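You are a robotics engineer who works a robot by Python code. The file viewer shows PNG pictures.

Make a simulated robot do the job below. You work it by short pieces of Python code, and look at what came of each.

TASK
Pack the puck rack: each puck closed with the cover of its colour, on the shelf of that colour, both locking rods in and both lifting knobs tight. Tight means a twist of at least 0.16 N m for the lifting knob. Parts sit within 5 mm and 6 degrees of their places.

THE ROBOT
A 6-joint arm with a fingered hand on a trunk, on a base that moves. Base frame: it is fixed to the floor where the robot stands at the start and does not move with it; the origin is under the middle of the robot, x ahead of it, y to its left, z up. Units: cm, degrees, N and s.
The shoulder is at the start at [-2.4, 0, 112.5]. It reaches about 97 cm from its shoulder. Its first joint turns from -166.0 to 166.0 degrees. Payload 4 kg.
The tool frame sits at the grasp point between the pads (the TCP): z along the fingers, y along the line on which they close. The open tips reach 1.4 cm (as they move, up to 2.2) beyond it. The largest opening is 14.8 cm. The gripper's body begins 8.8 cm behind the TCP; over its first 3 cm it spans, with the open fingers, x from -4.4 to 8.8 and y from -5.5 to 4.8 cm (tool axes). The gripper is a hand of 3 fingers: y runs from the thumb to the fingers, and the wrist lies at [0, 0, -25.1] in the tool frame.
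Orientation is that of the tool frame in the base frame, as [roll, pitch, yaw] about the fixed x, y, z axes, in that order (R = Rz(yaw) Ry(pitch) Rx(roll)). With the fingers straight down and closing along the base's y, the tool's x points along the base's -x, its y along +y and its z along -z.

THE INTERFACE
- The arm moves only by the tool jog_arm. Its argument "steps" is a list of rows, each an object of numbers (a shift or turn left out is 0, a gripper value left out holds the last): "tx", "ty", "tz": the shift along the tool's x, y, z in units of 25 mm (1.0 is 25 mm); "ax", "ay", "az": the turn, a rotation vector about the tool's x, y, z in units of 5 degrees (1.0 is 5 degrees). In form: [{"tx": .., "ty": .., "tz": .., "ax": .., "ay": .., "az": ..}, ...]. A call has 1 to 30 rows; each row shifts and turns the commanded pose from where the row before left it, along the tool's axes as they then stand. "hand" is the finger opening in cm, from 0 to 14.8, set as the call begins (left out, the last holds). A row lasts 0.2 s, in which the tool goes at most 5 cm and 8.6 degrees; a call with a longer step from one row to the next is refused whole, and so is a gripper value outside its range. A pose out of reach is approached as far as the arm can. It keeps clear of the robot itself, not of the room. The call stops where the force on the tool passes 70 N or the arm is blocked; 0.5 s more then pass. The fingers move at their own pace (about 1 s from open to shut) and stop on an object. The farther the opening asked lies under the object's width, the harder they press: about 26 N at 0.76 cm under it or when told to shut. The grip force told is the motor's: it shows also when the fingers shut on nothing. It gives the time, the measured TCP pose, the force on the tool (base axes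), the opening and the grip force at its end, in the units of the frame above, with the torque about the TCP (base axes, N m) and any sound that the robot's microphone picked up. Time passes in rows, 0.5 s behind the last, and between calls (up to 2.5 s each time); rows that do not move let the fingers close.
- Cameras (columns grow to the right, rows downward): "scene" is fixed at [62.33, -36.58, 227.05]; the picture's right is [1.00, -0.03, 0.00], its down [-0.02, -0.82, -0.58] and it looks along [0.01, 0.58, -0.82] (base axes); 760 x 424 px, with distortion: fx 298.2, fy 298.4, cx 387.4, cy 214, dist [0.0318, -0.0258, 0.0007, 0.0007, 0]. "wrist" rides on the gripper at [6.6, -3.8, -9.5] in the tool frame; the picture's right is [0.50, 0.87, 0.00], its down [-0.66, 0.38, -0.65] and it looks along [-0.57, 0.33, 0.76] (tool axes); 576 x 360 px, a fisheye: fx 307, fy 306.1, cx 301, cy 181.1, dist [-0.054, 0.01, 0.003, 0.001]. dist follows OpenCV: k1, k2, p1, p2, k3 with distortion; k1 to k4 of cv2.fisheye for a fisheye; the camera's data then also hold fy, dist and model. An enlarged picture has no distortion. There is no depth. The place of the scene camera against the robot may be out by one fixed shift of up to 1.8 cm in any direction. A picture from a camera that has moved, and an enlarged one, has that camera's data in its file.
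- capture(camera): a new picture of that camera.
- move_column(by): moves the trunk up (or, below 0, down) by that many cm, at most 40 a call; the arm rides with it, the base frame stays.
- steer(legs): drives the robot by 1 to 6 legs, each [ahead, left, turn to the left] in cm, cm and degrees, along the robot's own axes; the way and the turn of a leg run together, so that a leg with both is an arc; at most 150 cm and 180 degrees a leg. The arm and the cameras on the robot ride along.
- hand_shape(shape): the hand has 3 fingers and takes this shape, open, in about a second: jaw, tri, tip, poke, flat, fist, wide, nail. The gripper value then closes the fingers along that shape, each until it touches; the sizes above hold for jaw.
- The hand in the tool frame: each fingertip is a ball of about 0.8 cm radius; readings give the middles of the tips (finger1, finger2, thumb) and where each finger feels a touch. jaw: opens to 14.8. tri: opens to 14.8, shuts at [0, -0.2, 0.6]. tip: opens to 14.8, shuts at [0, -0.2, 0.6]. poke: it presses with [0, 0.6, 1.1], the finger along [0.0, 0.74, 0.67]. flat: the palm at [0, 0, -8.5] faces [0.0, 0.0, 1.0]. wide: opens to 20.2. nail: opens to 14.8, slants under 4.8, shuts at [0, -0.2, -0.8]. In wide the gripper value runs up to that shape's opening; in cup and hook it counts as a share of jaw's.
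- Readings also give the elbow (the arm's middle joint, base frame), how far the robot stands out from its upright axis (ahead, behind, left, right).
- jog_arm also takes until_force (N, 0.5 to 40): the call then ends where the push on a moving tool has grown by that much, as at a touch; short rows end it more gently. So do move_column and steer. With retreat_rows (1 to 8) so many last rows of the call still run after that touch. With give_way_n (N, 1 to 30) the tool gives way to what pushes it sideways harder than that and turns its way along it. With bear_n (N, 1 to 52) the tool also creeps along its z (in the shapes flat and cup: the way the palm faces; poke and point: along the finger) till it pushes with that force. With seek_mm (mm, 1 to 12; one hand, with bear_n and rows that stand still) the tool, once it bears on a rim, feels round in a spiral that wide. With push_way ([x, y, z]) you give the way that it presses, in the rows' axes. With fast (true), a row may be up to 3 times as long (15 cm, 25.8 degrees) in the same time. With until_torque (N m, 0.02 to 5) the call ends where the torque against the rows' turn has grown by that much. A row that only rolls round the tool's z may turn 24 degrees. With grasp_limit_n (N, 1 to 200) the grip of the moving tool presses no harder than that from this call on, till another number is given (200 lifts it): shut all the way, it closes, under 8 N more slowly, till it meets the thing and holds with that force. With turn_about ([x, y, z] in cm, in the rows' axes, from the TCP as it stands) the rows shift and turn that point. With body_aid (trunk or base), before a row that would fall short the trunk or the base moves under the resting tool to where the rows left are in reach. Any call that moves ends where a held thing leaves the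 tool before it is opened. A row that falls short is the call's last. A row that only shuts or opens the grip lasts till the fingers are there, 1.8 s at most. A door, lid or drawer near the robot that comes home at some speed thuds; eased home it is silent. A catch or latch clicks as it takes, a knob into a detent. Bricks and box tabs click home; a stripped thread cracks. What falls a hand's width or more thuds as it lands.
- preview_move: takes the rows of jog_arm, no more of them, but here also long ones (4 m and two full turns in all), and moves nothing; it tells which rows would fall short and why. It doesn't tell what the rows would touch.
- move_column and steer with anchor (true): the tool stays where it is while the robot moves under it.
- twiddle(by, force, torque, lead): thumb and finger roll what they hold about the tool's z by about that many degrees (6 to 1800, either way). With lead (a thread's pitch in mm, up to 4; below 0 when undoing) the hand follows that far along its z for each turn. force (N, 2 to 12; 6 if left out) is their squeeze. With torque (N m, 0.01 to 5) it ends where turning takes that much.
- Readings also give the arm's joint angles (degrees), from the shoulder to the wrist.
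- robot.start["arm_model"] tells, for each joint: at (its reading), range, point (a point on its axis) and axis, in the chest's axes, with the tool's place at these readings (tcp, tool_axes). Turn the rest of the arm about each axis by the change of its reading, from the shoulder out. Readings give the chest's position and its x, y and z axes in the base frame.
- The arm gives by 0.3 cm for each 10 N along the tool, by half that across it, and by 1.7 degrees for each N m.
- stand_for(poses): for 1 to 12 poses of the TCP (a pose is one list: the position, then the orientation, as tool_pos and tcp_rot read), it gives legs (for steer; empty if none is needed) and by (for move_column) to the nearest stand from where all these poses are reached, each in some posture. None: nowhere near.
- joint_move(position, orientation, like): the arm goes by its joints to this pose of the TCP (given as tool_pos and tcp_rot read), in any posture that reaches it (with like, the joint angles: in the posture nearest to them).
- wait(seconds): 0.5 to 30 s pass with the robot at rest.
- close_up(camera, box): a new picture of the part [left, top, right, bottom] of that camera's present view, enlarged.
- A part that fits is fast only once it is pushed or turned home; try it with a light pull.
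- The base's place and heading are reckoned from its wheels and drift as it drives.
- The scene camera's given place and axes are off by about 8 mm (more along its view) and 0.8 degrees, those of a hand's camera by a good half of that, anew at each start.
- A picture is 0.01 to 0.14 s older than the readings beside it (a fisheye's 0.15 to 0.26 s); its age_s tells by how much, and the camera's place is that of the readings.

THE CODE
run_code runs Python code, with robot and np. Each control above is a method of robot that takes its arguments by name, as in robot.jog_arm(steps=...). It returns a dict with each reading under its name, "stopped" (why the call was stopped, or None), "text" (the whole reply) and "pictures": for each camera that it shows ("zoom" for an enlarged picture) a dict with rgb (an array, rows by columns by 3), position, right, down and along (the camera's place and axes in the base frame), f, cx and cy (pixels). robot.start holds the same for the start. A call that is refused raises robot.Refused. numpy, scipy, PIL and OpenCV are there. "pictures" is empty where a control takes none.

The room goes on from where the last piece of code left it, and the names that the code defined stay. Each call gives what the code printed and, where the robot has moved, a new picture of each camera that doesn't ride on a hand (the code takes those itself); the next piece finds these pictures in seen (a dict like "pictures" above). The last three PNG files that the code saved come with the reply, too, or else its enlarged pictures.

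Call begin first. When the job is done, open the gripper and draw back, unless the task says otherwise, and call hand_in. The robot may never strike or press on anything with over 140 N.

Request:
begin()

```text
The code runs in /workdir/runs/start0.
t: 0.0
tool_pos: [34.62, 1.89, 119.86]
tcp_rot: [-179.9, 0.0, -179.9]
wrist_force: [0.2, 0.0, -0.1]
torque: [0.02, 0.02, -0.03]
finger_gap: 14.83
grip_force: 0.1
shape: jaw
fingertips: [[7.11, 4.12, 0.56], [-7.1, 4.08, 0.63], [0.01, -8.22, 0.66]]
joint angles: [-3.3, -9.4, 0.0, 106.6, -0.4, 75.2, -86.7]
elbow: [0.16, 0.0, 149.94]
trunk travel left (down, up): [-27.5, 4.2]
robot x, y, heading: [0.19, 0.12, -0.0]
stands out: [42.8, 27.8, 34.6, 26.0]
chest position: [-5.56, -0.05, 113.0]
chest axes: [[0.9912, 0.0, -0.1322], [0.0, 1.0, 0.0], [0.1322, 0.0, 0.9912]]
at 0 s; pictures: scene
```

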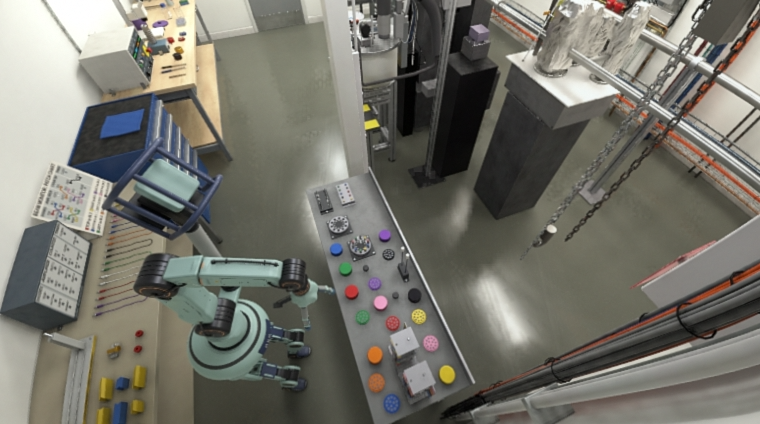

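```python
from PIL import Image
import json
print(robot.start.keys())
print(robot.start['arm_model'])
print(robot.start['text'])
def save(p,name,scale=1):
    im=Image.fromarray(p['rgb'])
    if scale!=1: im=im.resize((int(im.width*scale),int(im.height*scale)),Image.LANCZOS)
    im.save(name)
r=robot.close_up(camera='scene',box=[290,160,430,290]); z1=r['pictures']['zoom']; save(z1,'a.png')
print({k:v for k,v in z1.items() if k!='rgb'}, z1['rgb'].shape)
r=robot.close_up(camera='scene',box=[340,290,480,424]); z2=r['pictures']['zoom']; save(z2,'b.png')
r=robot.capture(camera='wrist'); w=r['pictures']['wrist']; save(w,'c.png',2)
print({k:v for k,v in w.items() if k!='rgb'})
```

```text
dict_keys(['stopped', 'text', 't', 'tool_pos', 'tcp_rot', 'wrist_force', 'torque', 'finger_gap', 'grip_force', 'shape', 'fingertips', 'joint angles', 'elbow', 'trunk travel left (down, up)', 'robot x, y, heading', 'stands out', 'chest position', 'chest axes', 'pictures', 'arm_model'])
{'at': [-3.25, -9.42, 0.0, 106.59, -0.45, 75.23, -86.66], 'range': [[-164.0, 164.0], [-84.0, 118.0], [0.0, 0.0], [2.0, 147.0], [-164.0, 164.0], [-115.0, 115.0], [-172.0, 172.0]], 'point': [[3.0, 0.0, -16.75], [3.0, 0.0, 0.0], [1.17, -0.1, 11.08], [0.63, -0.13, 37.56], [12.06, 0.52, 39.95], [35.34, 1.84, 37.02], [36.27, 1.84, 30.08]], 'axis': [[0.0, 0.0, -1.0], [-0.0568, 0.9984, 0.0], [0.0, 0.0, 0.0], [-0.0568, 0.9984, 0.0], [0.9906, 0.0563, -0.1248], [-0.0577, 0.9983, -0.0077], [0.1326, 0.0, -0.9912]], 'slides': [False, False, False, False, False, False, False], 'tcp': [38.66, 1.84, 12.17], 'tool_axes': [[-0.9912, 0.0, -0.1326], [0.0, 1.0, 0.0], [0.1326, 0.0, -0.9912]]}
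t: 0.0
tool_pos: [34.62, 1.89, 119.86]
tcp_rot: [-179.9, 0.0, -179.9]
wrist_force: [0.2, 0.0, -0.1]
torque: [0.02, 0.02, -0.03]
finger_gap: 14.83
grip_force: 0.1
shape: jaw
fingertips: [[7.11, 4.12, 0.56], [-7.1, 4.08, 0.63], [0.01, -8.22, 0.66]]
joint angles: [-3.3, -9.4, 0.0, 106.6, -0.4, 75.2, -86.7]
elbow: [0.16, 0.0, 149.94]
trunk travel left (down, up): [-27.5, 4.2]
robot x, y, heading: [0.19, 0.12, -0.0]
stands out: [42.8, 27.8, 34.6, 26.0]
chest position: [-5.56, -0.05, 113.0]
chest axes: [[0.9912, 0.0, -0.1322], [0.0, 1.0, 0.0], [0.1322, 0.0, 0.9912]]
{'position': array([ 62.33, -36.58, 227.05]), 'right': array([ 0.9997, -0.0258,  0.    ]), 'down': array([-0.0211, -0.8168, -0.5765]), 'along': array([ 0.0149,  0.5763, -0.8171]), 'f': 968.8, 'cx': 468.7, 'cy': 175.1, 'age_s': 0.068} (422, 760, 3)
{'position': array([ 27.78,  -1.97, 129.59]), 'right': array([-0.5   ,  0.866 , -0.0009]), 'down': array([0.6545, 0.3784, 0.6546]), 'along': array([ 0.5673,  0.3267, -0.756 ]), 'f': 307.0, 'cx': 301.0, 'cy': 181.1, 'fy': 306.1, 'dist': array([-0.054,  0.01 ,  0.003,  0.001]), 'model': 'fisheye', 'age_s': 0.227}
at 0 s; pictures: a.png, b.png, c.png
```

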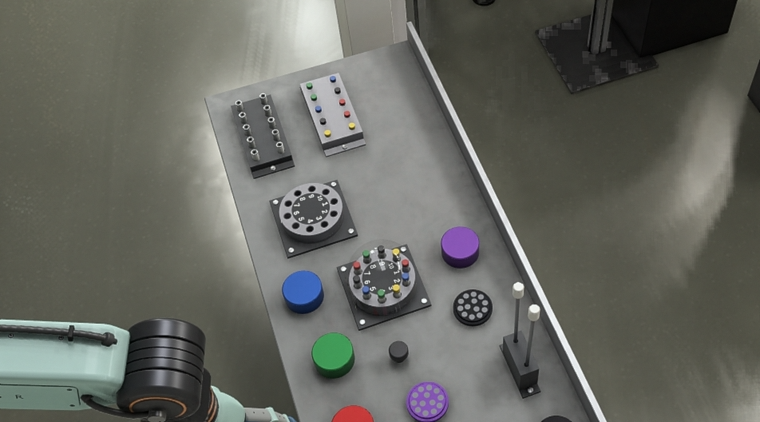

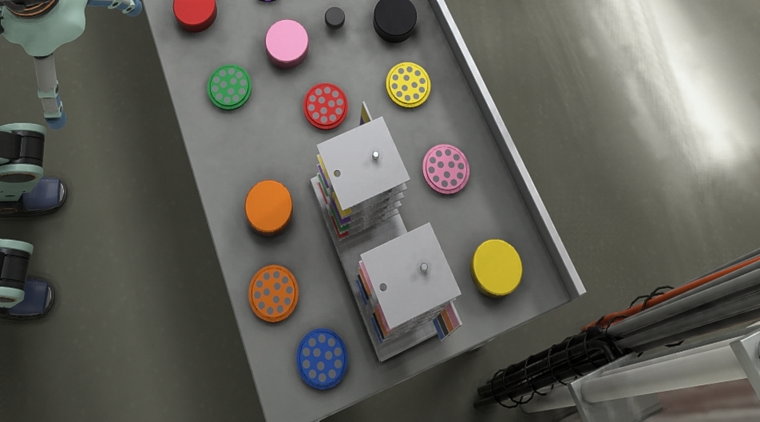

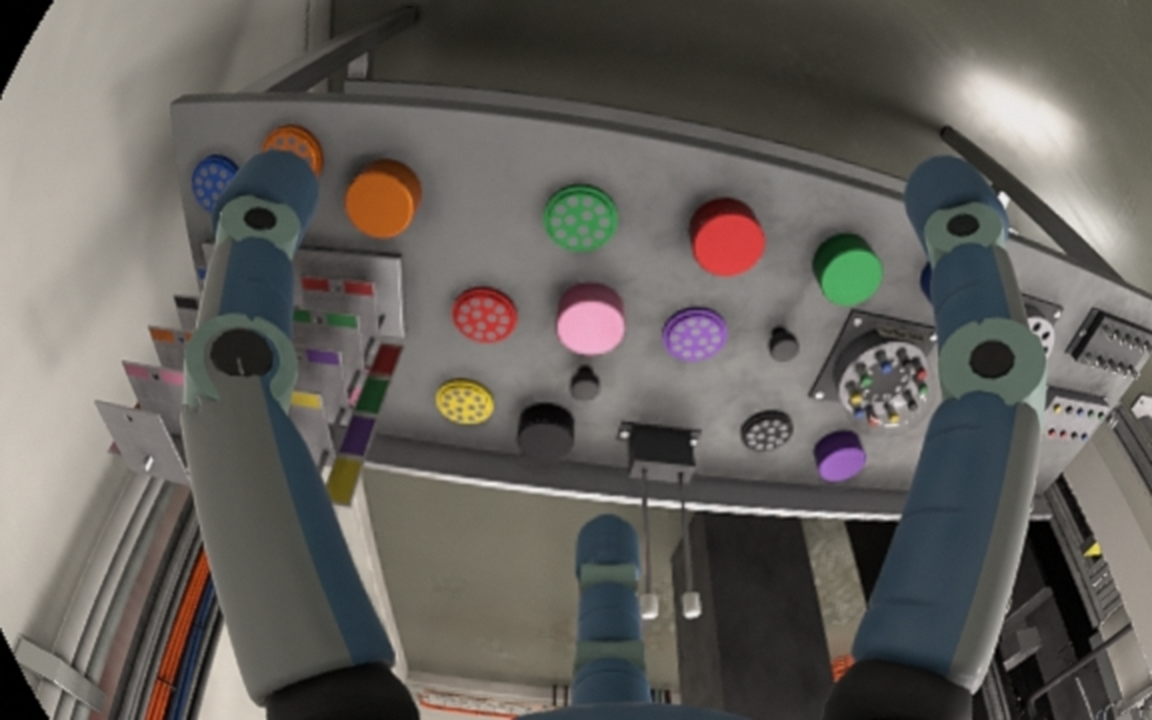

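```python
r=robot.close_up(camera='scene',box=[375,315,455,410]); z1=r['pictures']['zoom']; save(z1,'a.png',1.5)
r=robot.close_up(camera='scene',box=[340,235,430,325]); z2=r['pictures']['zoom']; save(z2,'b.png',1.5)
r=robot.close_up(camera='wrist',box=[30,100,230,270]); z3=r['pictures']['zoom']; save(z3,'c.png',1.5)
print(z1['rgb'].shape,z3['rgb'].shape)
import os
print(os.listdir('.'))
```

```text
(422, 760, 3) (576, 576, 3)
['now.json', '.link', '.new', 'a.png', '.mark', 'c.png', '.shown', 'printed.txt', 'pics', 'b.png']
at 0 s; pictures: a.png, b.png, c.png
```

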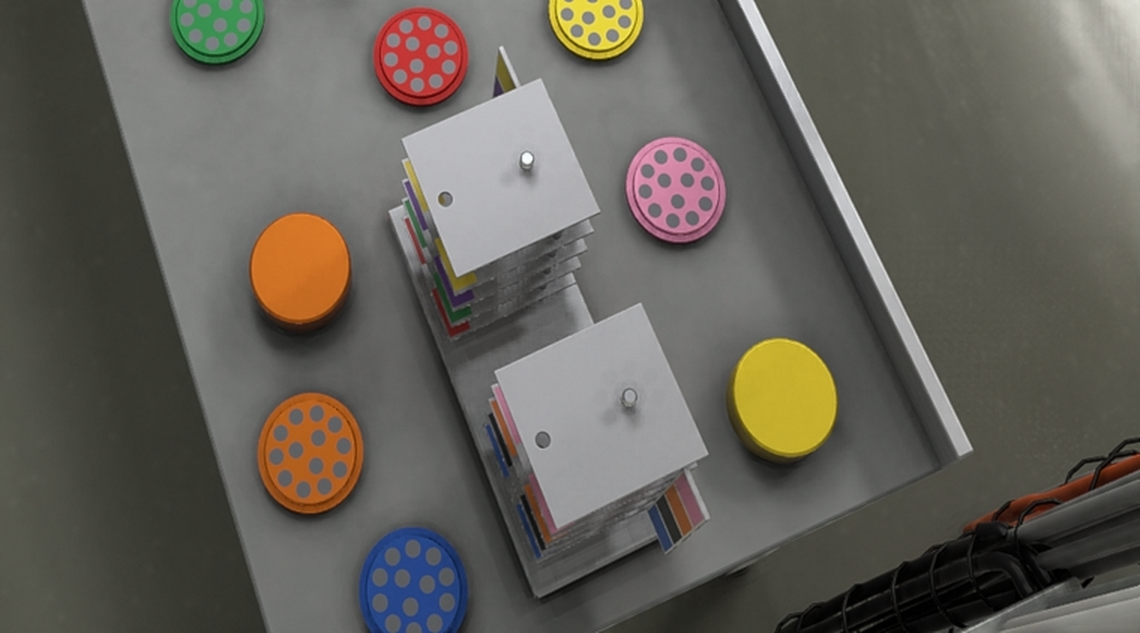

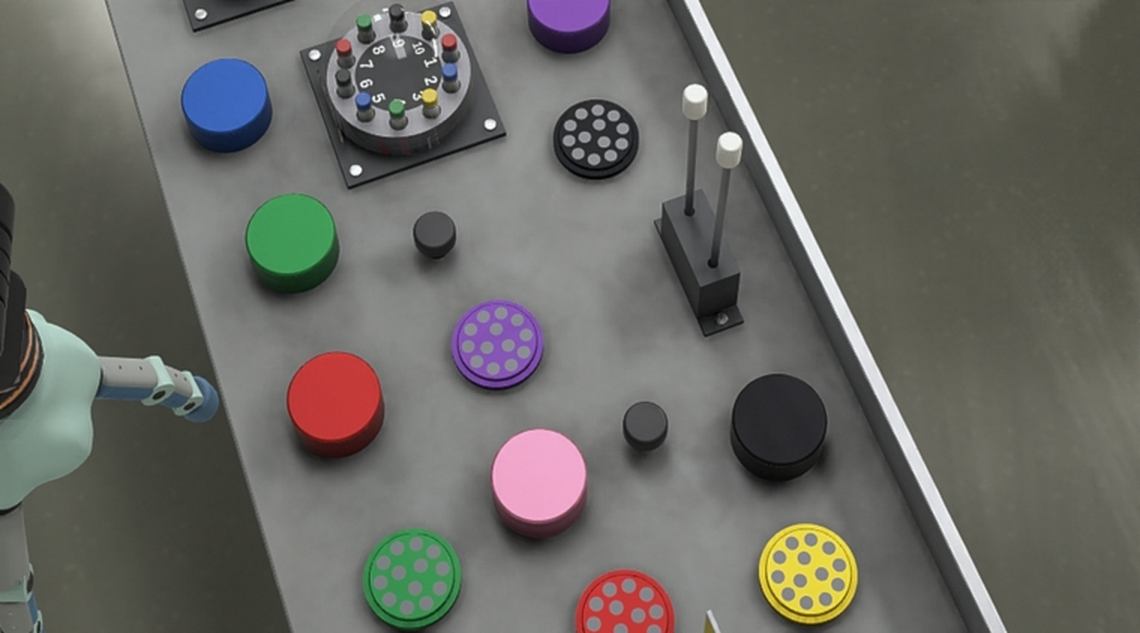

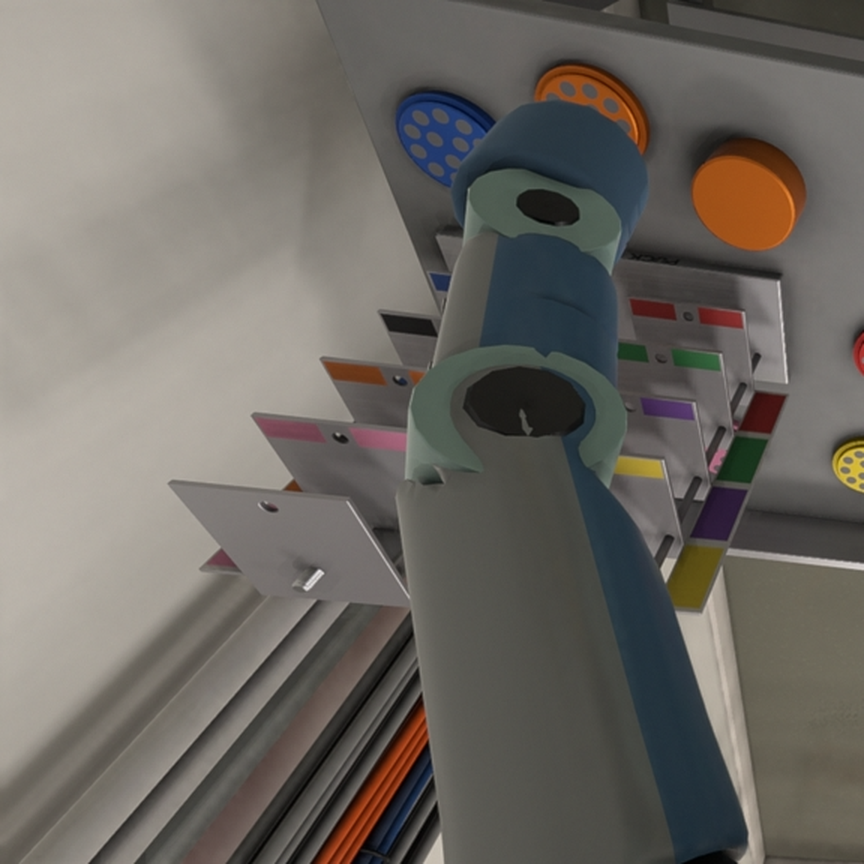

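```python
lib = r'''
import numpy as np, cv2
from PIL import Image, ImageDraw
from scipy.spatial.transform import Rotation as Rot
np.set_printoptions(precision=2,suppress=True,linewidth=160)
def save(p,name,scale=1):
    a=p['rgb'] if isinstance(p,dict) else p
    im=Image.fromarray(np.ascontiguousarray(a))
    if scale!=1: im=im.resize((int(im.width*scale),int(im.height*scale)),Image.LANCZOS)
    im.save(name)
def camR(p): return np.array([p['right'],p['down'],p['along']],float).T
def camK(p): return np.array([[p['f'],0,p['cx']],[0,p.get('fy',p['f']),p['cy']],[0,0,1]],float)
def ray(p,uv):
    uv=np.array(uv,float).reshape(-1,1,2)
    K=camK(p)
    if p.get('model')=='fisheye':
        x=(uv[:,0,0]-K[0,2])/K[0,0]; y=(uv[:,0,1]-K[1,2])/K[1,1]
        td=np.hypot(x,y); k=p['dist']; th=td.copy()
        for _ in range(20):
            t2=th*th; th=td/(1+k[0]*t2+k[1]*t2**2+k[2]*t2**3+k[3]*t2**4)
        s=np.sin(th)/np.maximum(td,1e-9)
        d=np.stack([x*s,y*s,np.cos(th)],1)
    else:
        if 'dist' in p and p['dist'] is not None: n=cv2.undistortPoints(uv,K,np.array(p['dist'],float)).reshape(-1,2)
        else: n=(uv.reshape(-1,2)-K[:2,2])/np.array([K[0,0],K[1,1]])
        d=np.c_[n,np.ones(len(n))]
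    d=d@camR(p).T
    return d/np.linalg.norm(d,axis=1,keepdims=True)
def proj(p,X):
    X=np.array(X,float).reshape(-1,3)
    c=(X-p['position'])@camR(p); K=camK(p)
    if p.get('model')=='fisheye':
        r=np.hypot(c[:,0],c[:,1]); th=np.arctan2(r,c[:,2]); k=p['dist']; t2=th*th
        td=th*(1+k[0]*t2+k[1]*t2**2+k[2]*t2**3+k[3]*t2**4)
        n=c[:,:2]*(td/np.maximum(r,1e-9))[:,None]
    else:
        n=c[:,:2]/c[:,2:]
        if 'dist' in p and p['dist'] is not None:
            k1,k2,p1,p2,k3=p['dist']; x,y=n.T; r2=x*x+y*y; g=1+k1*r2+k2*r2**2+k3*r2**3
            n=np.stack([x*g+2*p1*x*y+p2*(r2+2*x*x),y*g+p1*(r2+2*y*y)+2*p2*x*y],1)
    return n*np.array([K[0,0],K[1,1]])+K[:2,2]
def onz(p,uv,z):
    d=ray(p,uv); o=np.array(p['position'])
    return o+d*((z-o[2])/d[:,2])[:,None]
def tri(obs):
    A=np.zeros((3,3)); b=np.zeros(3); L=[]
    for p,uv in obs:
        d=ray(p,uv)[0]; M=np.eye(3)-np.outer(d,d); A+=M; b+=M@p['position']; L.append((M,p['position']))
    X=np.linalg.solve(A,b)
    return X,np.array([np.linalg.norm(M@(X-o)) for M,o in L])
def Rm(rpy): return Rot.from_euler('xyz',rpy,degrees=True).as_matrix()
def rpy(R): return Rot.from_matrix(R).as_euler('xyz',degrees=True)
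'''
open('lib.py','w').write(lib); exec(lib)
S0=robot.start['pictures']['scene']; W0=w
print({k:v for k,v in S0.items() if k!='rgb'})
# z2 displayed at 1.5
pts={'greenpuck':((412,577),(581,219)),'purplepuck':((497,342),(695,335)),'yellowpuck':((808,572),(465,402)),'redcover':((335,396),(728,243)),'pinkcover':((539,474),(591,325)),'greencover':((292,234),(849,276)),
 'knobA':((434,231),(784,348)),'knobB':((645,423),(585,386)),'rod1':((695,93),(692,612)),'rod2':((730,141),(650,613)),'blackpuck':((596,135),(767,432))}
for k,(a,b) in pts.items():
    print(k,*tri([(z2,np.array(a)/1.5),(W0,np.array(b)/2)]))
```

```text
{'position': array([ 62.33, -36.58, 227.05]), 'right': array([ 1.  , -0.03,  0.  ]), 'down': array([-0.02, -0.82, -0.58]), 'along': array([ 0.01,  0.58, -0.82]), 'f': 298.2, 'cx': 387.4, 'cy': 214.0, 'fy': 298.4, 'dist': array([ 0.03, -0.03,  0.  ,  0.  ,  0.  ]), 'model': 'radial', 'age_s': 0.068}
greenpuck [51.43  8.24 78.53] [1.29 1.29]
purplepuck [56.97 24.63 79.91] [1.23 1.23]
yellowpuck [78.9   7.74 78.89] [1.26 1.26]
redcover [45.51 19.97 82.07] [1.19 1.19]
pinkcover [60.2  14.29 81.16] [1.2 1.2]
greencover [41.69 31.62 83.54] [1.02 1.02]
knobA [52.19 32.18 82.68] [1.15 1.15]
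knobB [67.74 17.76 81.19] [1.2 1.2]
rod1 [ 70.85  31.84 103.48] [1.02 1.02]
rod2 [ 73.01  28.35 103.34] [1.05 1.05]
blackpuck [64.53 41.03 80.4 ] [1.13 1.13]
at 0 s; pictures: none, as the robot has not moved
```

```python
lib2 = r'''
ST={}
def upd(r):
    for k in r:
        if k not in('pictures',): ST[k]=r[k]
    return r
def cur(): return np.array(ST['tool_pos'],float),Rm(ST['tcp_rot'])
def brief(r=None,tag=''):
    r=r or ST
    print(tag,'t',r.get('t'),'pos',r.get('tool_pos'),'rot',r.get('tcp_rot'),'F',r.get('wrist_force'),'T',r.get('torque'),'gap',r.get('finger_gap'),'grip',r.get('grip_force'),'stop',r.get('stopped'))
def mkrows(p0,R0,p1,R1,lin=3.0,ang=6.0,n=None):
    p0=np.array(p0,float);p1=np.array(p1,float)
    rv=Rot.from_matrix(R0.T@R1).as_rotvec()
    if n is None: n=int(max(1,np.ceil(np.linalg.norm(p1-p0)/lin-1e-9),np.ceil(np.degrees(np.linalg.norm(rv))/ang-1e-9)))
    rows=[];R=R0;dR=Rot.from_rotvec(rv/n).as_matrix();a=np.degrees(rv/n)/5
    for i in range(n):
        t=R.T@((p1-p0)/n)/2.5
        rows.append(dict(tx=float(t[0]),ty=float(t[1]),tz=float(t[2]),ax=float(a[0]),ay=float(a[1]),az=float(a[2])))
        R=R@dR
    return rows
def jog(rows,**kw):
    r=upd(robot.jog_arm(steps=rows,**kw)); return r
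def goto(p,R=None,lin=3.0,ang=6.0,quiet=False,**kw):
    p0,R0=cur()
    if R is None: R=R0
    rows=mkrows(p0,R0,p,R,lin,ang)
    for i in range(0,len(rows),30):
        r=jog(rows[i:i+30],**kw)
        if r['stopped']: break
    p1,R1=cur()
    e=np.linalg.norm(p1-p); ea=np.degrees(Rot.from_matrix(R1.T@R).magnitude())
    if not quiet or r['stopped'] or e>0.5 or ea>1.5: brief(r,'goto err %.2f %.1f'%(e,ea))
    return r
def prev(p,R=None,p0=None,R0=None):
    pc,Rc=cur()
    if R is None: R=Rc
    rows=mkrows(pc,Rc,p,R,n=10)
    return robot.preview_move(steps=rows)
AM=robot.start['arm_model']
def fk(q,chest=None,axes=None):
    chest=np.array(ST['chest position'] if chest is None else chest); A=np.array(ST['chest axes'] if axes is None else axes).T
    Rr=np.eye(3);t=np.zeros(3);pts=[]
    for i in range(7):
        pt=np.array(AM['point'][i]);ax=np.array(AM['axis'][i])
        pts.append(chest+A@(Rr@pt+t))
        if np.linalg.norm(ax)<0.5: continue
        Ri=Rot.from_rotvec(ax/np.linalg.norm(ax)*np.radians(q[i]-AM['at'][i])).as_matrix()
        t=Rr@(pt-Ri@pt)+t; Rr=Rr@Ri
    p=chest+A@(Rr@np.array(AM['tcp'])+t); R=A@Rr@np.array(AM['tool_axes']).T
    return p,R,np.array(pts)
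PICS=[]
def cap(name=None,scale=2):
    r=robot.capture(camera='wrist'); p=r['pictures']['wrist']
    p['tp'],p['tR']=cur(); p['id']=len(PICS); PICS.append(p)
    if name: save(p,name,scale)
    return p
def zoom(box,name=None,scale=1.5,camera='wrist'):
    r=robot.close_up(camera=camera,box=[int(b) for b in box]); p=r['pictures']['zoom']
    p['tp'],p['tR']=cur(); p['id']=len(PICS); p['cam']=camera; PICS.append(p)
    if name: save(p,name,scale)
    return p
'''
open('lib2.py','w').write(lib2); exec(lib2)
upd(robot.start)
print(fk(ST['joint angles']))
r=robot.close_up(camera='scene',box=[290,160,430,290]); za=r['pictures']['zoom']
r=robot.close_up(camera='scene',box=[340,290,480,424]); zb=r['pictures']['zoom']
print(onz(za,[(205,98),(408,40)],78)); print(onz(zb,[(264,420),(145,0),(569,297),(330,414)],78))
for k,uv in dict(green=(229,87),red=(326,105),yellow=(408,84),pink=(446,168),orange=(273,293),blue=(322,358),ocov=(268,205),ycov=(496,267)).items(): print(k,onz(zb,uv,79.5))
print(onz(zb,[(311,180),(379,361)],79))
```

```text
(array([ 34.38,   1.84, 119.93]), array([[-1., -0.,  0.],
       [-0.,  1.,  0.],
       [-0.,  0., -1.]]), array([[ -4.8 ,  -0.05,  96.  ],
       [ -2.59,  -0.05, 112.6 ],
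       [ -2.93,  -0.15, 123.83],
       [  0.04,  -0.18, 150.15],
       [ 11.69,   0.48, 151.  ],
       [ 34.37,   1.82, 145.  ],
       [ 34.38,   1.83, 138.  ]]))
[[ 12.94  88.72  78.  ]
 [ 53.27 103.39  78.  ]]
[[ 56.65 -35.34  78.  ]
 [ 37.24  21.28  78.  ]
 [ 98.42 -22.57  78.  ]
 [ 65.16 -34.92  78.  ]]
green [[51.32  6.55 79.5 ]]
red [[66.03  3.49 79.5 ]]
yellow [[78.68  6.29 79.5 ]]
pink [[83.17 -5.89 79.5 ]]
orange [[ 57.91 -21.2   79.5 ]]
blue [[ 64.32 -28.85  79.5 ]]
ocov [[ 57.25 -10.18  79.5 ]]
ycov [[ 88.66 -18.85  79.5 ]]
[[ 63.48  -6.91  79.  ]
 [ 71.82 -29.36  79.  ]]
at 0 s; pictures: 008_zoom.png, 009_zoom.png
```

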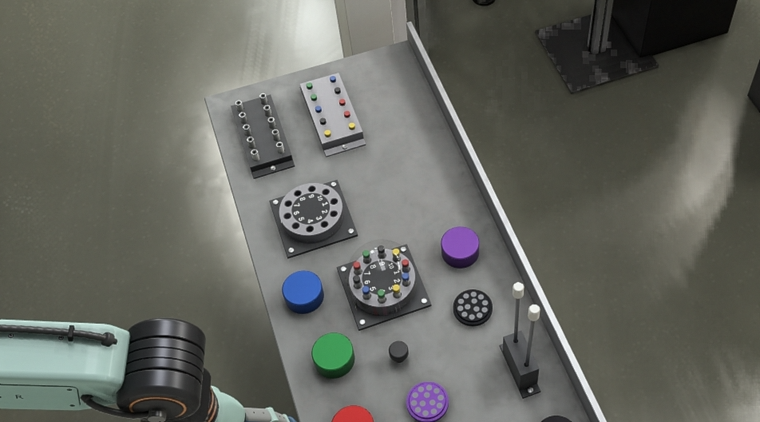

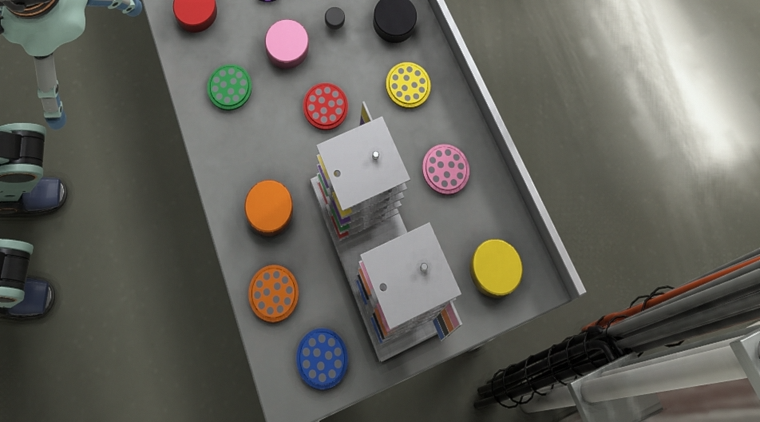

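```python
Z=[dict(tx=0)]
for sh in ['jaw','tri','tip','nail']:
    r=upd(robot.hand_shape(shape=sh)); print(sh,r['finger_gap'],r['fingertips'])
    for g in [10,7.5,4,2]:
        r=jog(Z*2,hand=g); print('  ',g,r['finger_gap'],r['fingertips'],r['t'])
for sh in ['poke','flat','fist','wide']:
    r=upd(robot.hand_shape(shape=sh)); print(sh,r['finger_gap'],r['fingertips'])
    p=cap(); 
ims=[cv2.rotate(p['rgb'],cv2.ROTATE_180) for p in PICS[-4:]]
save(np.vstack([np.hstack(ims[:2]),np.hstack(ims[2:])]),'a.png',1.2)
print(r['text'])
```

```text
jaw 14.83 [[7.11, 4.12, 0.56], [-7.1, 4.08, 0.63], [0.01, -8.22, 0.66]]
   10 9.92 [[5.08, 2.92, 0.58], [-4.98, 2.94, 0.66], [0.01, -5.73, 0.57]] 2.5
   7.5 7.36 [[3.96, 2.25, 0.54], [-3.88, 2.27, 0.63], [-0.05, -4.46, 0.58]] 3.9
   4 4.05 [[2.3, 1.4, 0.66], [-2.3, 1.37, 0.59], [0.0, -2.8, 0.47]] 5.1
   2 2.16 [[1.44, 0.85, 0.49], [-1.41, 0.83, 0.44], [-0.07, -1.76, 0.49]] 6.5
tri 13.91 [[6.95, 4.03, 0.75], [-7.03, 4.09, 0.67], [0.04, -8.08, 0.66]]
   10 9.79 [[5.04, 2.99, 0.55], [-5.08, 2.92, 0.57], [0.03, -5.87, 0.65]] 9.3
   7.5 7.38 [[3.91, 2.26, 0.58], [-3.95, 2.3, 0.57], [0.09, -4.5, 0.6]] 10.6
   4 3.93 [[2.32, 1.33, 0.71], [-2.28, 1.31, 0.63], [0.02, -2.82, 0.68]] 11.8
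   2 2.16 [[1.5, 0.79, 0.55], [-1.56, 0.83, 0.52], [-0.08, -1.82, 0.65]] 13.3
tip 14.25 [[7.06, 4.1, 0.69], [-6.95, 4.1, 0.65], [0.02, -8.08, 0.69]]
   10 9.78 [[4.96, 2.9, 0.68], [-5.09, 2.9, 0.55], [-0.05, -5.82, 0.63]] 16.4
   7.5 7.4 [[3.96, 2.16, 0.56], [-3.86, 2.17, 0.58], [-0.08, -4.51, 0.62]] 17.8
   4 3.85 [[2.42, 1.39, 0.6], [-2.42, 1.35, 0.6], [-0.06, -2.79, 0.65]] 19.2
   2 1.93 [[1.41, 0.81, 0.49], [-1.36, 0.76, 0.49], [0.0, -1.62, 0.62]] 20.6
nail 14.04 [[6.99, 4.07, 0.73], [-6.94, 4.17, 0.67], [0.02, -8.13, 0.56]]
   10 9.82 [[4.99, 2.9, 0.65], [-4.97, 2.94, 0.61], [-0.06, -5.83, 0.6]] 23.4
   7.5 7.27 [[3.82, 2.16, 0.59], [-3.91, 2.24, 0.67], [-0.04, -4.47, 0.54]] 24.8
   4 3.92 [[2.41, 1.39, -0.81], [-2.42, 1.37, -0.81], [-0.01, -2.83, -0.8]] 26.1
   2 1.92 [[1.49, 0.79, -0.88], [-1.53, 0.75, -0.9], [-0.03, -1.85, -0.92]] 27.8
poke 0.01 [[1.5, 0.81, -2.89], [-1.46, 0.79, -2.98], [0.01, 0.53, 0.41]]
flat 14.2 [[1.42, 1.35, 1.44], [-1.6, 0.88, 1.48], [-0.05, 3.01, -0.83]]
fist 0.0 [[-1.62, -1.02, -1.89], [1.53, -2.03, -4.0], [0.02, 3.6, -3.79]]
wide 16.53 [[7.61, 4.15, 0.42], [-7.79, 4.21, 0.33], [-0.05, -9.48, -0.31]]
t: 32.0
tool_pos: [34.63, 1.89, 119.86]
tcp_rot: [-179.9, 0.0, -179.9]
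wrist_force: [0.7, -0.1, 0.4]
torque: [0.03, -0.01, 0.01]
finger_gap: 16.53
grip_force: 0.1
shape: wide
fingertips: [[7.61, 4.15, 0.42], [-7.79, 4.21, 0.33], [-0.05, -9.48, -0.31]]
joint angles: [-3.3, -9.4, 0.0, 106.6, -0.4, 75.2, -86.7]
elbow: [0.16, 0.0, 149.94]
trunk travel left (down, up): [-27.5, 4.2]
robot x, y, heading: [0.19, 0.12, -0.0]
stands out: [43.6, 27.8, 34.6, 26.0]
chest position: [-5.55, -0.05, 113.0]
chest axes: [[0.9912, 0.0, -0.1322], [0.0, 1.0, 0.0], [0.1322, 0.0, 0.9912]]
at 32 s; pictures: scene, a.png
```

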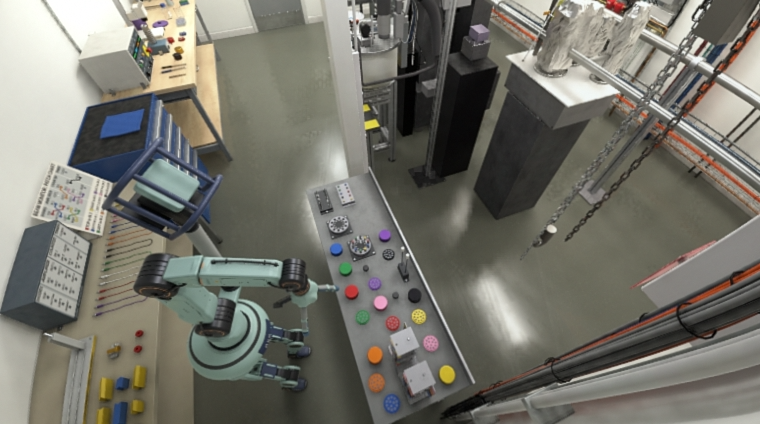

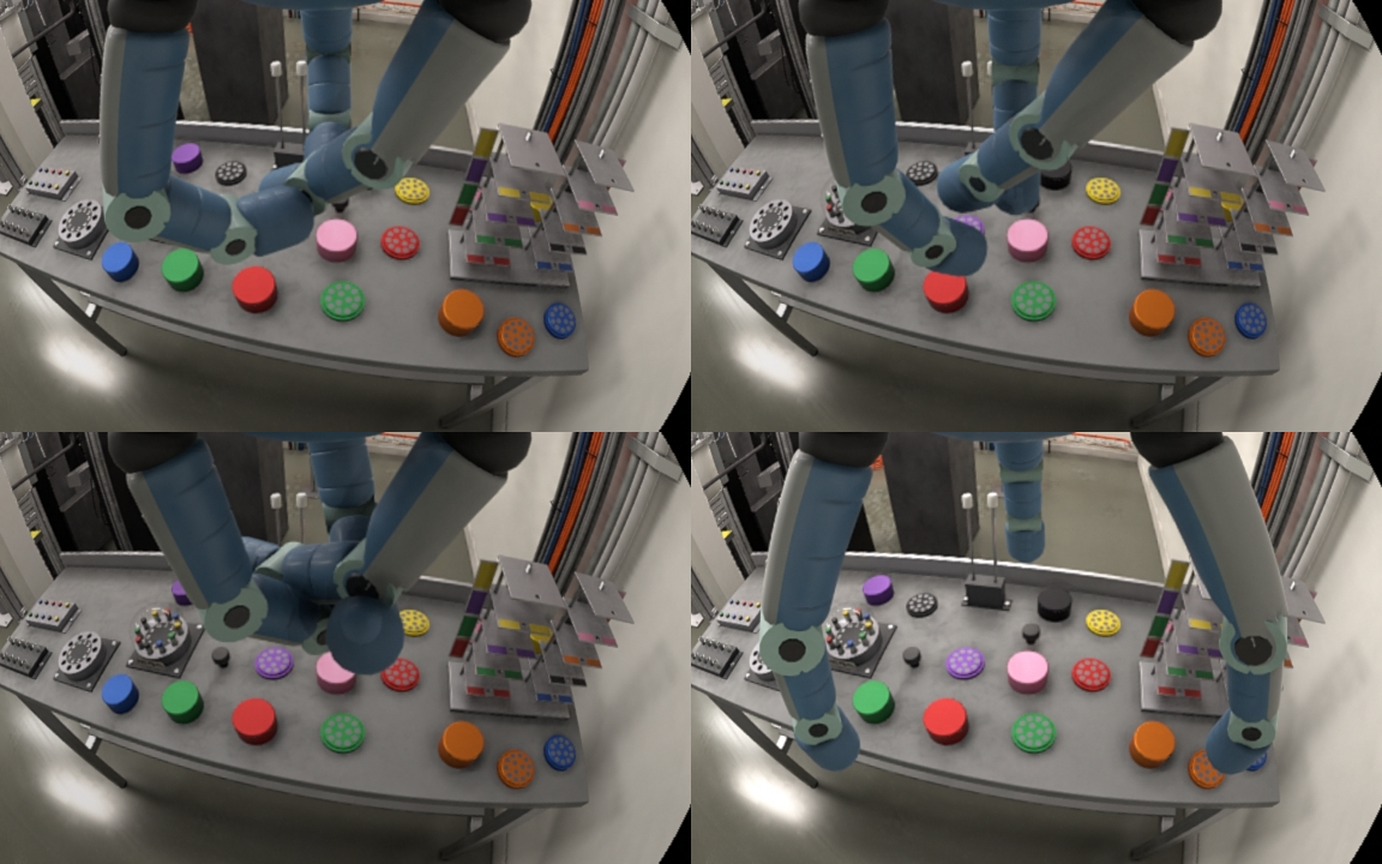

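```python
lib3=r'''
TH=np.radians(19.5)
U=np.array([np.cos(TH),np.sin(TH),0]);V=np.array([-np.sin(TH),np.cos(TH),0]);ZZ=np.array([0,0,1.])
def look(cp,tg,flip=True):
    cp=np.array(cp,float);a=np.array(tg,float)-cp;a/=np.linalg.norm(a)
    up=ZZ-a*(a@ZZ);up/=np.linalg.norm(up)
    d=up if flip else -up
    r=np.cross(d,a)
    Rt=np.array([r,d,a]).T@RCT.T
    return cp-Rt@PCT,Rt
def show(p,name,scale=1.5,rot=True):
    save(cv2.rotate(p['rgb'],cv2.ROTATE_180) if rot else p['rgb'],name,scale)
'''
exec(lib3)
p=PICS[-1]
RCT=p['tR'].T@camR(p); PCT=p['tR'].T@(p['position']-p['tp']); print(RCT,PCT)
u_,s_,vt_=np.linalg.svd(RCT); RCT=u_@vt_
tp,tR=look([38,-26,112],[70,-16,90]); print(tp,rpy(tR))
print(prev(tp,tR)['text'])
```

```text
[[ 0.5  -0.66 -0.57]
 [ 0.87  0.38  0.33]
 [-0.   -0.66  0.76]] [ 6.86 -3.87 -9.72]
[ 47.78 -23.02 104.78] [172.01  13.65 166.49]
every row is in reach
fingertips at the last pose, as now bent (base frame): [[39.9, -15.9, 104.1], [57.1, -20.2, 108.4], [45.1, -33.6, 104.5]]
at 32 s; pictures: scene
```

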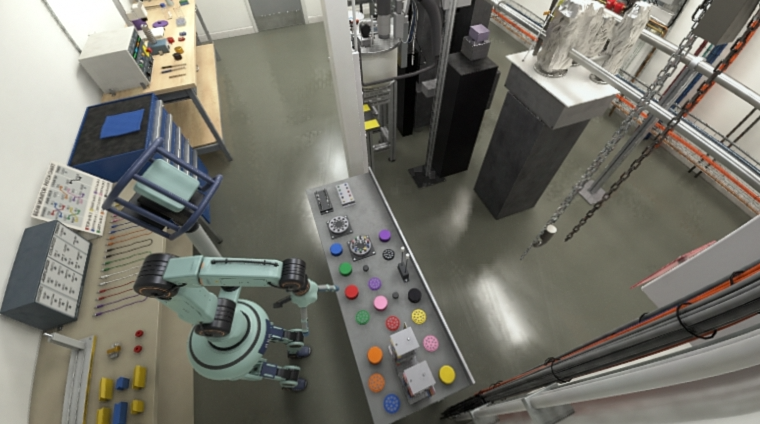

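```python
goto(tp,tR)
p=cap(); show(p,'a.png',2); print(p['id'])
z=zoom([190,80,400,290]); show(z,'b.png',1.8); print(z['id'])
print(ST['joint angles'],ST['chest position'])
```

```text
goto err 0.18 0.1 t 34.9 pos [47.63, -23.11, 104.83] rot [172.0, 13.7, 166.6] F [0.1, 0.1, -0.2] T [0.0, 0.0, -0.02] gap 20.11 grip 0.0 stop None
4
5
[31.5, 18.7, 0.0, 98.1, 21.3, 48.1, -121.5] [-5.57, -0.05, 113.0]
at 35 s; pictures: scene, a.png, b.png
```

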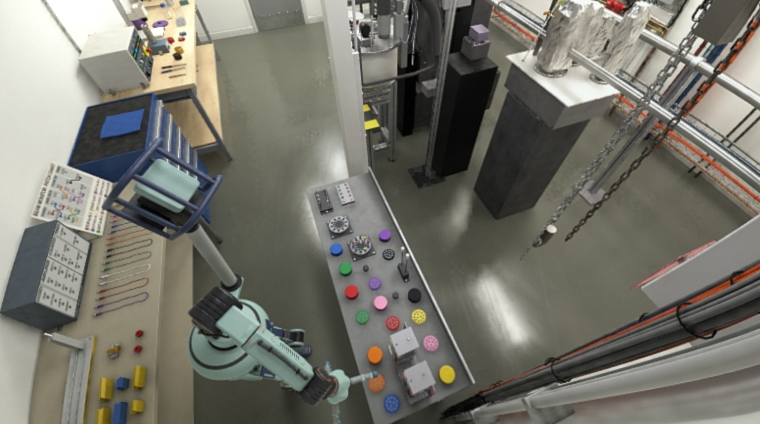

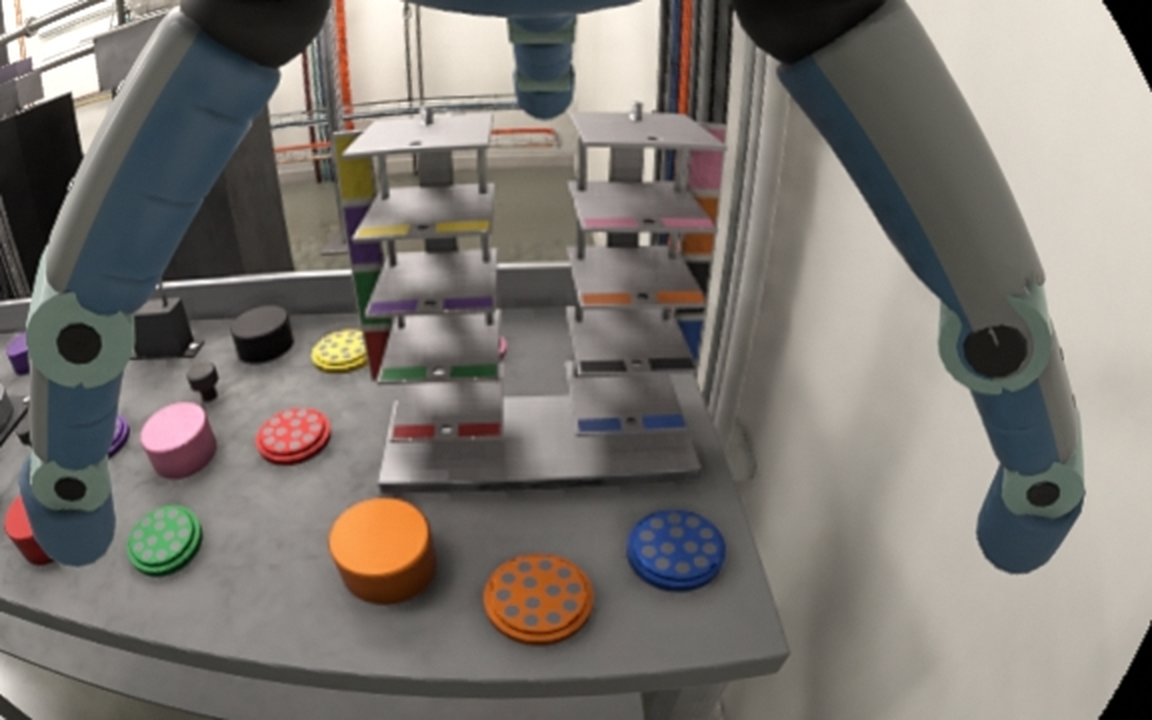

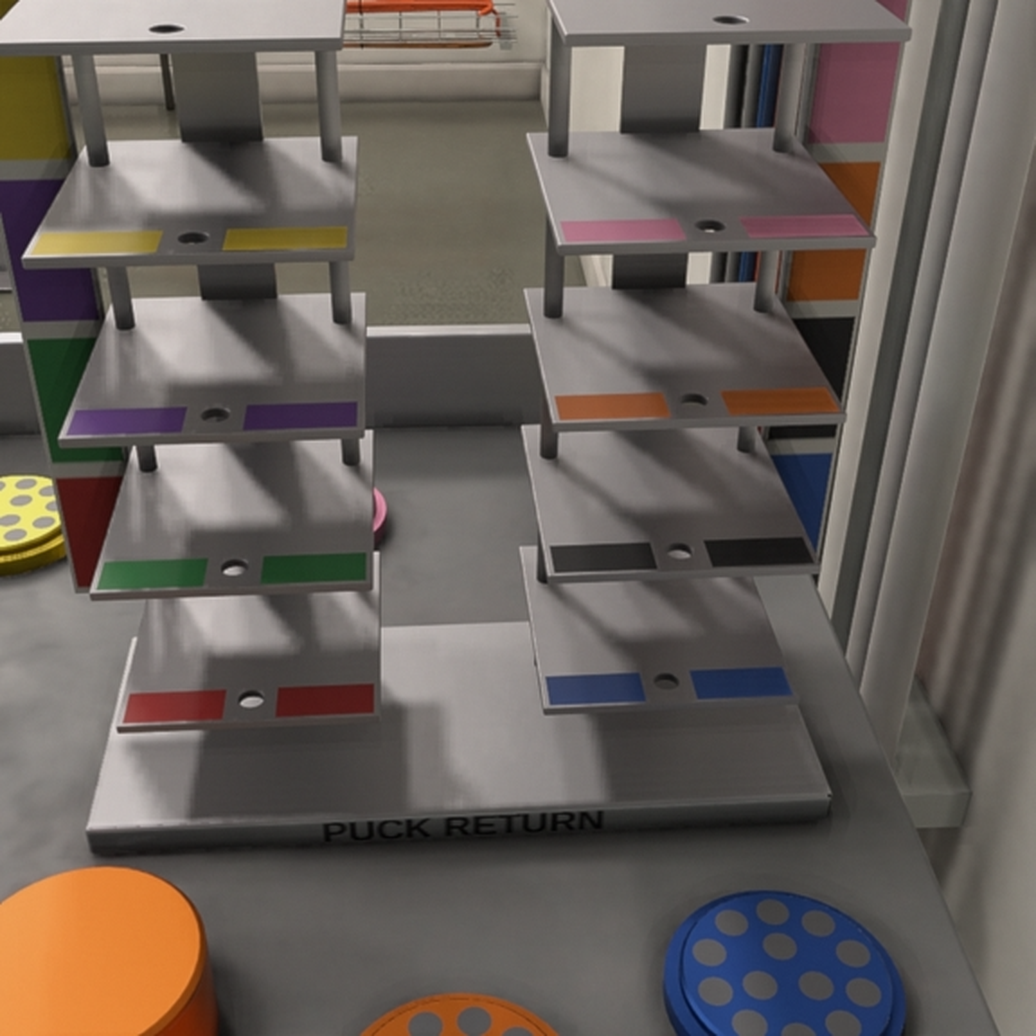

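```python
def zat(X,half,name=None,scale=1.8):
    p=PICS[[i for i,q in enumerate(PICS) if q.get('model')=='fisheye'][-1]]
    c=proj(p,X)[0]; c[0]=np.clip(c[0],half,576-half); c[1]=np.clip(c[1],min(half,180),360-min(half,180))
    z=zoom([c[0]-half,max(0,c[1]-half),c[0]+half,min(360,c[1]+half)])
    if name: show(z,name,scale)
    return z
z=zoom([170,100,420,330]); print(z['id'])
tp,tR=look([36,2,120],[70,-16,90]); print(tp,rpy(tR))
goto(tp,tR)
p=cap(); z=zat([70,-16,91],110,'a.png'); print(p['id'],z['id'])
tp,tR=look([38,-27,98],[70,-16,88]); print(tp,rpy(tR))
print(prev(tp,tR)['text'])
for q in PICS: print(q['id'],q['tR'].T@(q['position']-q['tp']))
show(PICS[6],'b.png',1.8)
```

```text
6
[ 44.45  -2.55 111.98] [174.44   9.63 121.73]
goto err 0.12 0.5 t 37.0 pos [44.57, -2.55, 111.96] rot [174.4, 9.5, 121.2] F [0.4, -0.5, 0.0] T [0.0, -0.01, -0.02] gap 20.11 grip 0.0 stop None
7 8
[ 49.25 -23.21  94.05] [162.35  27.85 164.65]
every row is in reach
fingertips at the last pose, as now bent (base frame): [[41.4, -15.9, 92.1], [57.4, -20.3, 101.0], [47.4, -33.8, 92.3]]
0 [ 6.86 -3.86 -9.71]
1 [ 6.86 -3.86 -9.72]
2 [ 6.86 -3.86 -9.71]
3 [ 6.86 -3.87 -9.72]
4 [ 6.65 -3.73 -9.74]
5 [ 6.65 -3.73 -9.74]
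6 [ 6.65 -3.73 -9.74]
7 [ 6.7  -3.86 -9.64]
8 [ 6.7  -3.86 -9.64]
at 37 s; pictures: scene, a.png, b.png
```

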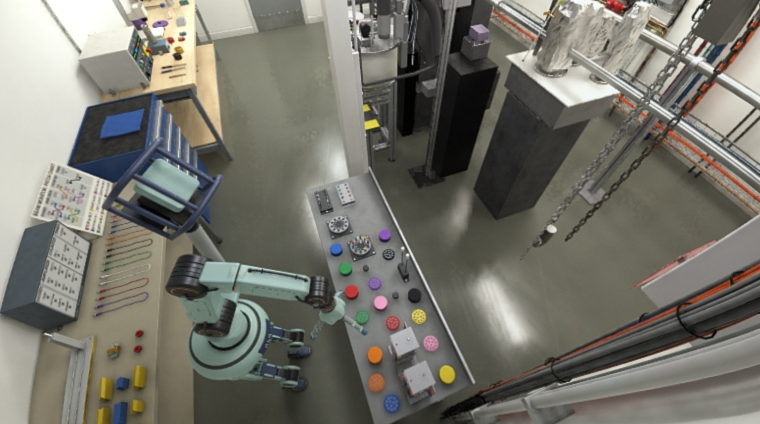

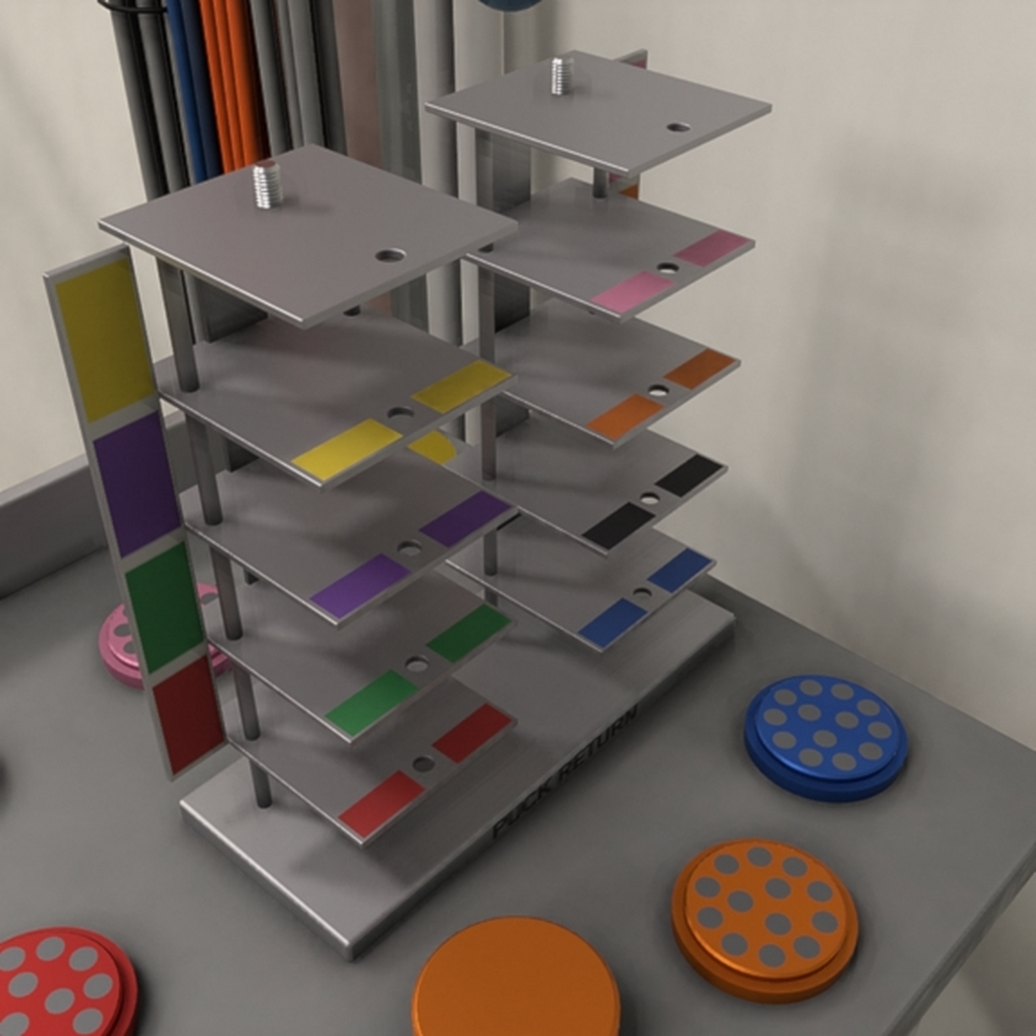

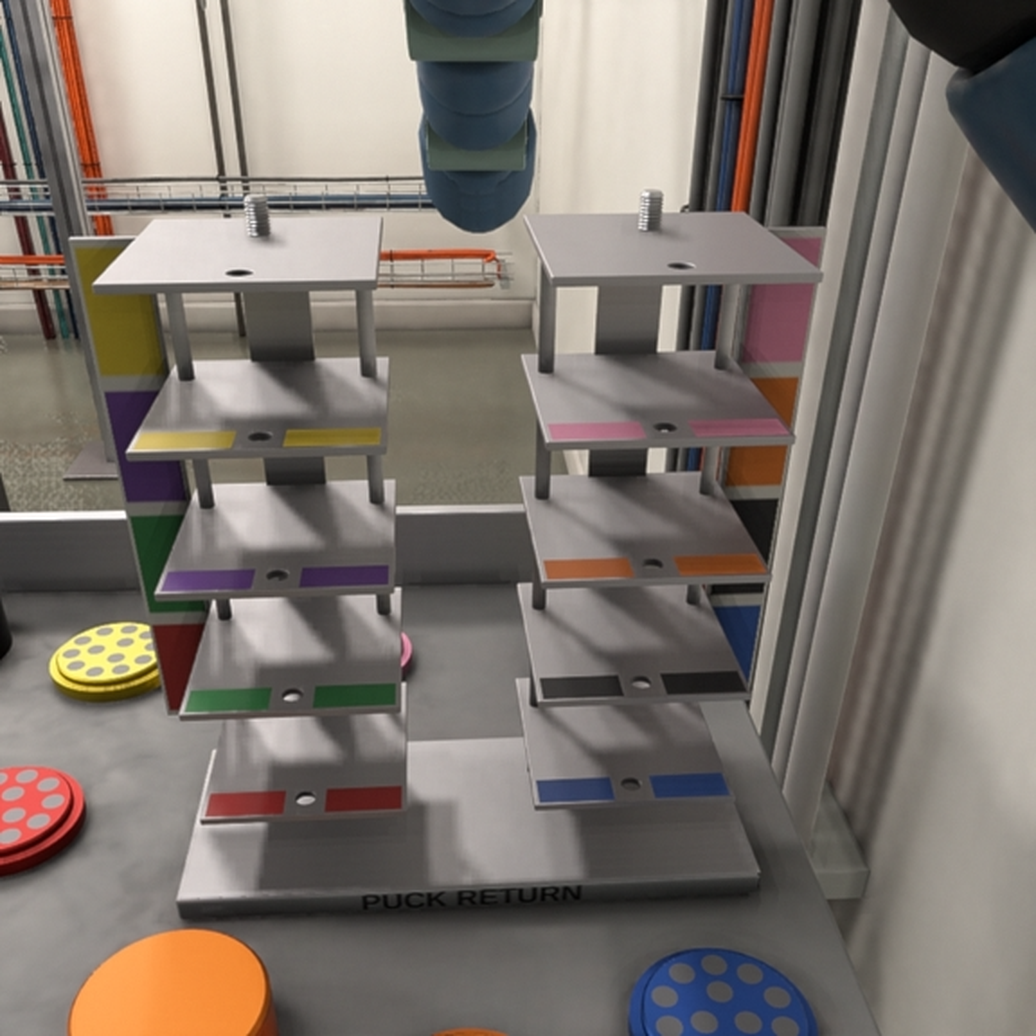

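```python
goto([44,-20,108],tR); goto(tp-1*U,tR)
p=cap(); z=zat([70,-16,91],125,'a.png'); print(p['id'],z['id'])
z=zat([57.5,-10,80],45,'b.png',1.5); print(z['id'])
z=zat([58,-21,79],45,'c.png',1.5); print(z['id'])
```

```text
goto err 0.07 0.4 t 39.3 pos [44.01, -20.06, 108.04] rot [162.5, 27.9, 165.1] F [0.9, -0.4, 0.2] T [-0.03, 0.01, 0.01] gap 20.11 grip 0.1 stop None
goto err 0.22 0.4 t 40.9 pos [48.26, -23.33, 94.05] rot [162.4, 27.5, 164.5] F [0.5, 0.0, 0.0] T [0.02, 0.02, 0.0] gap 20.11 grip 0.1 stop None
9 10
11
12
at 41 s; pictures: scene, a.png, b.png, c.png
```

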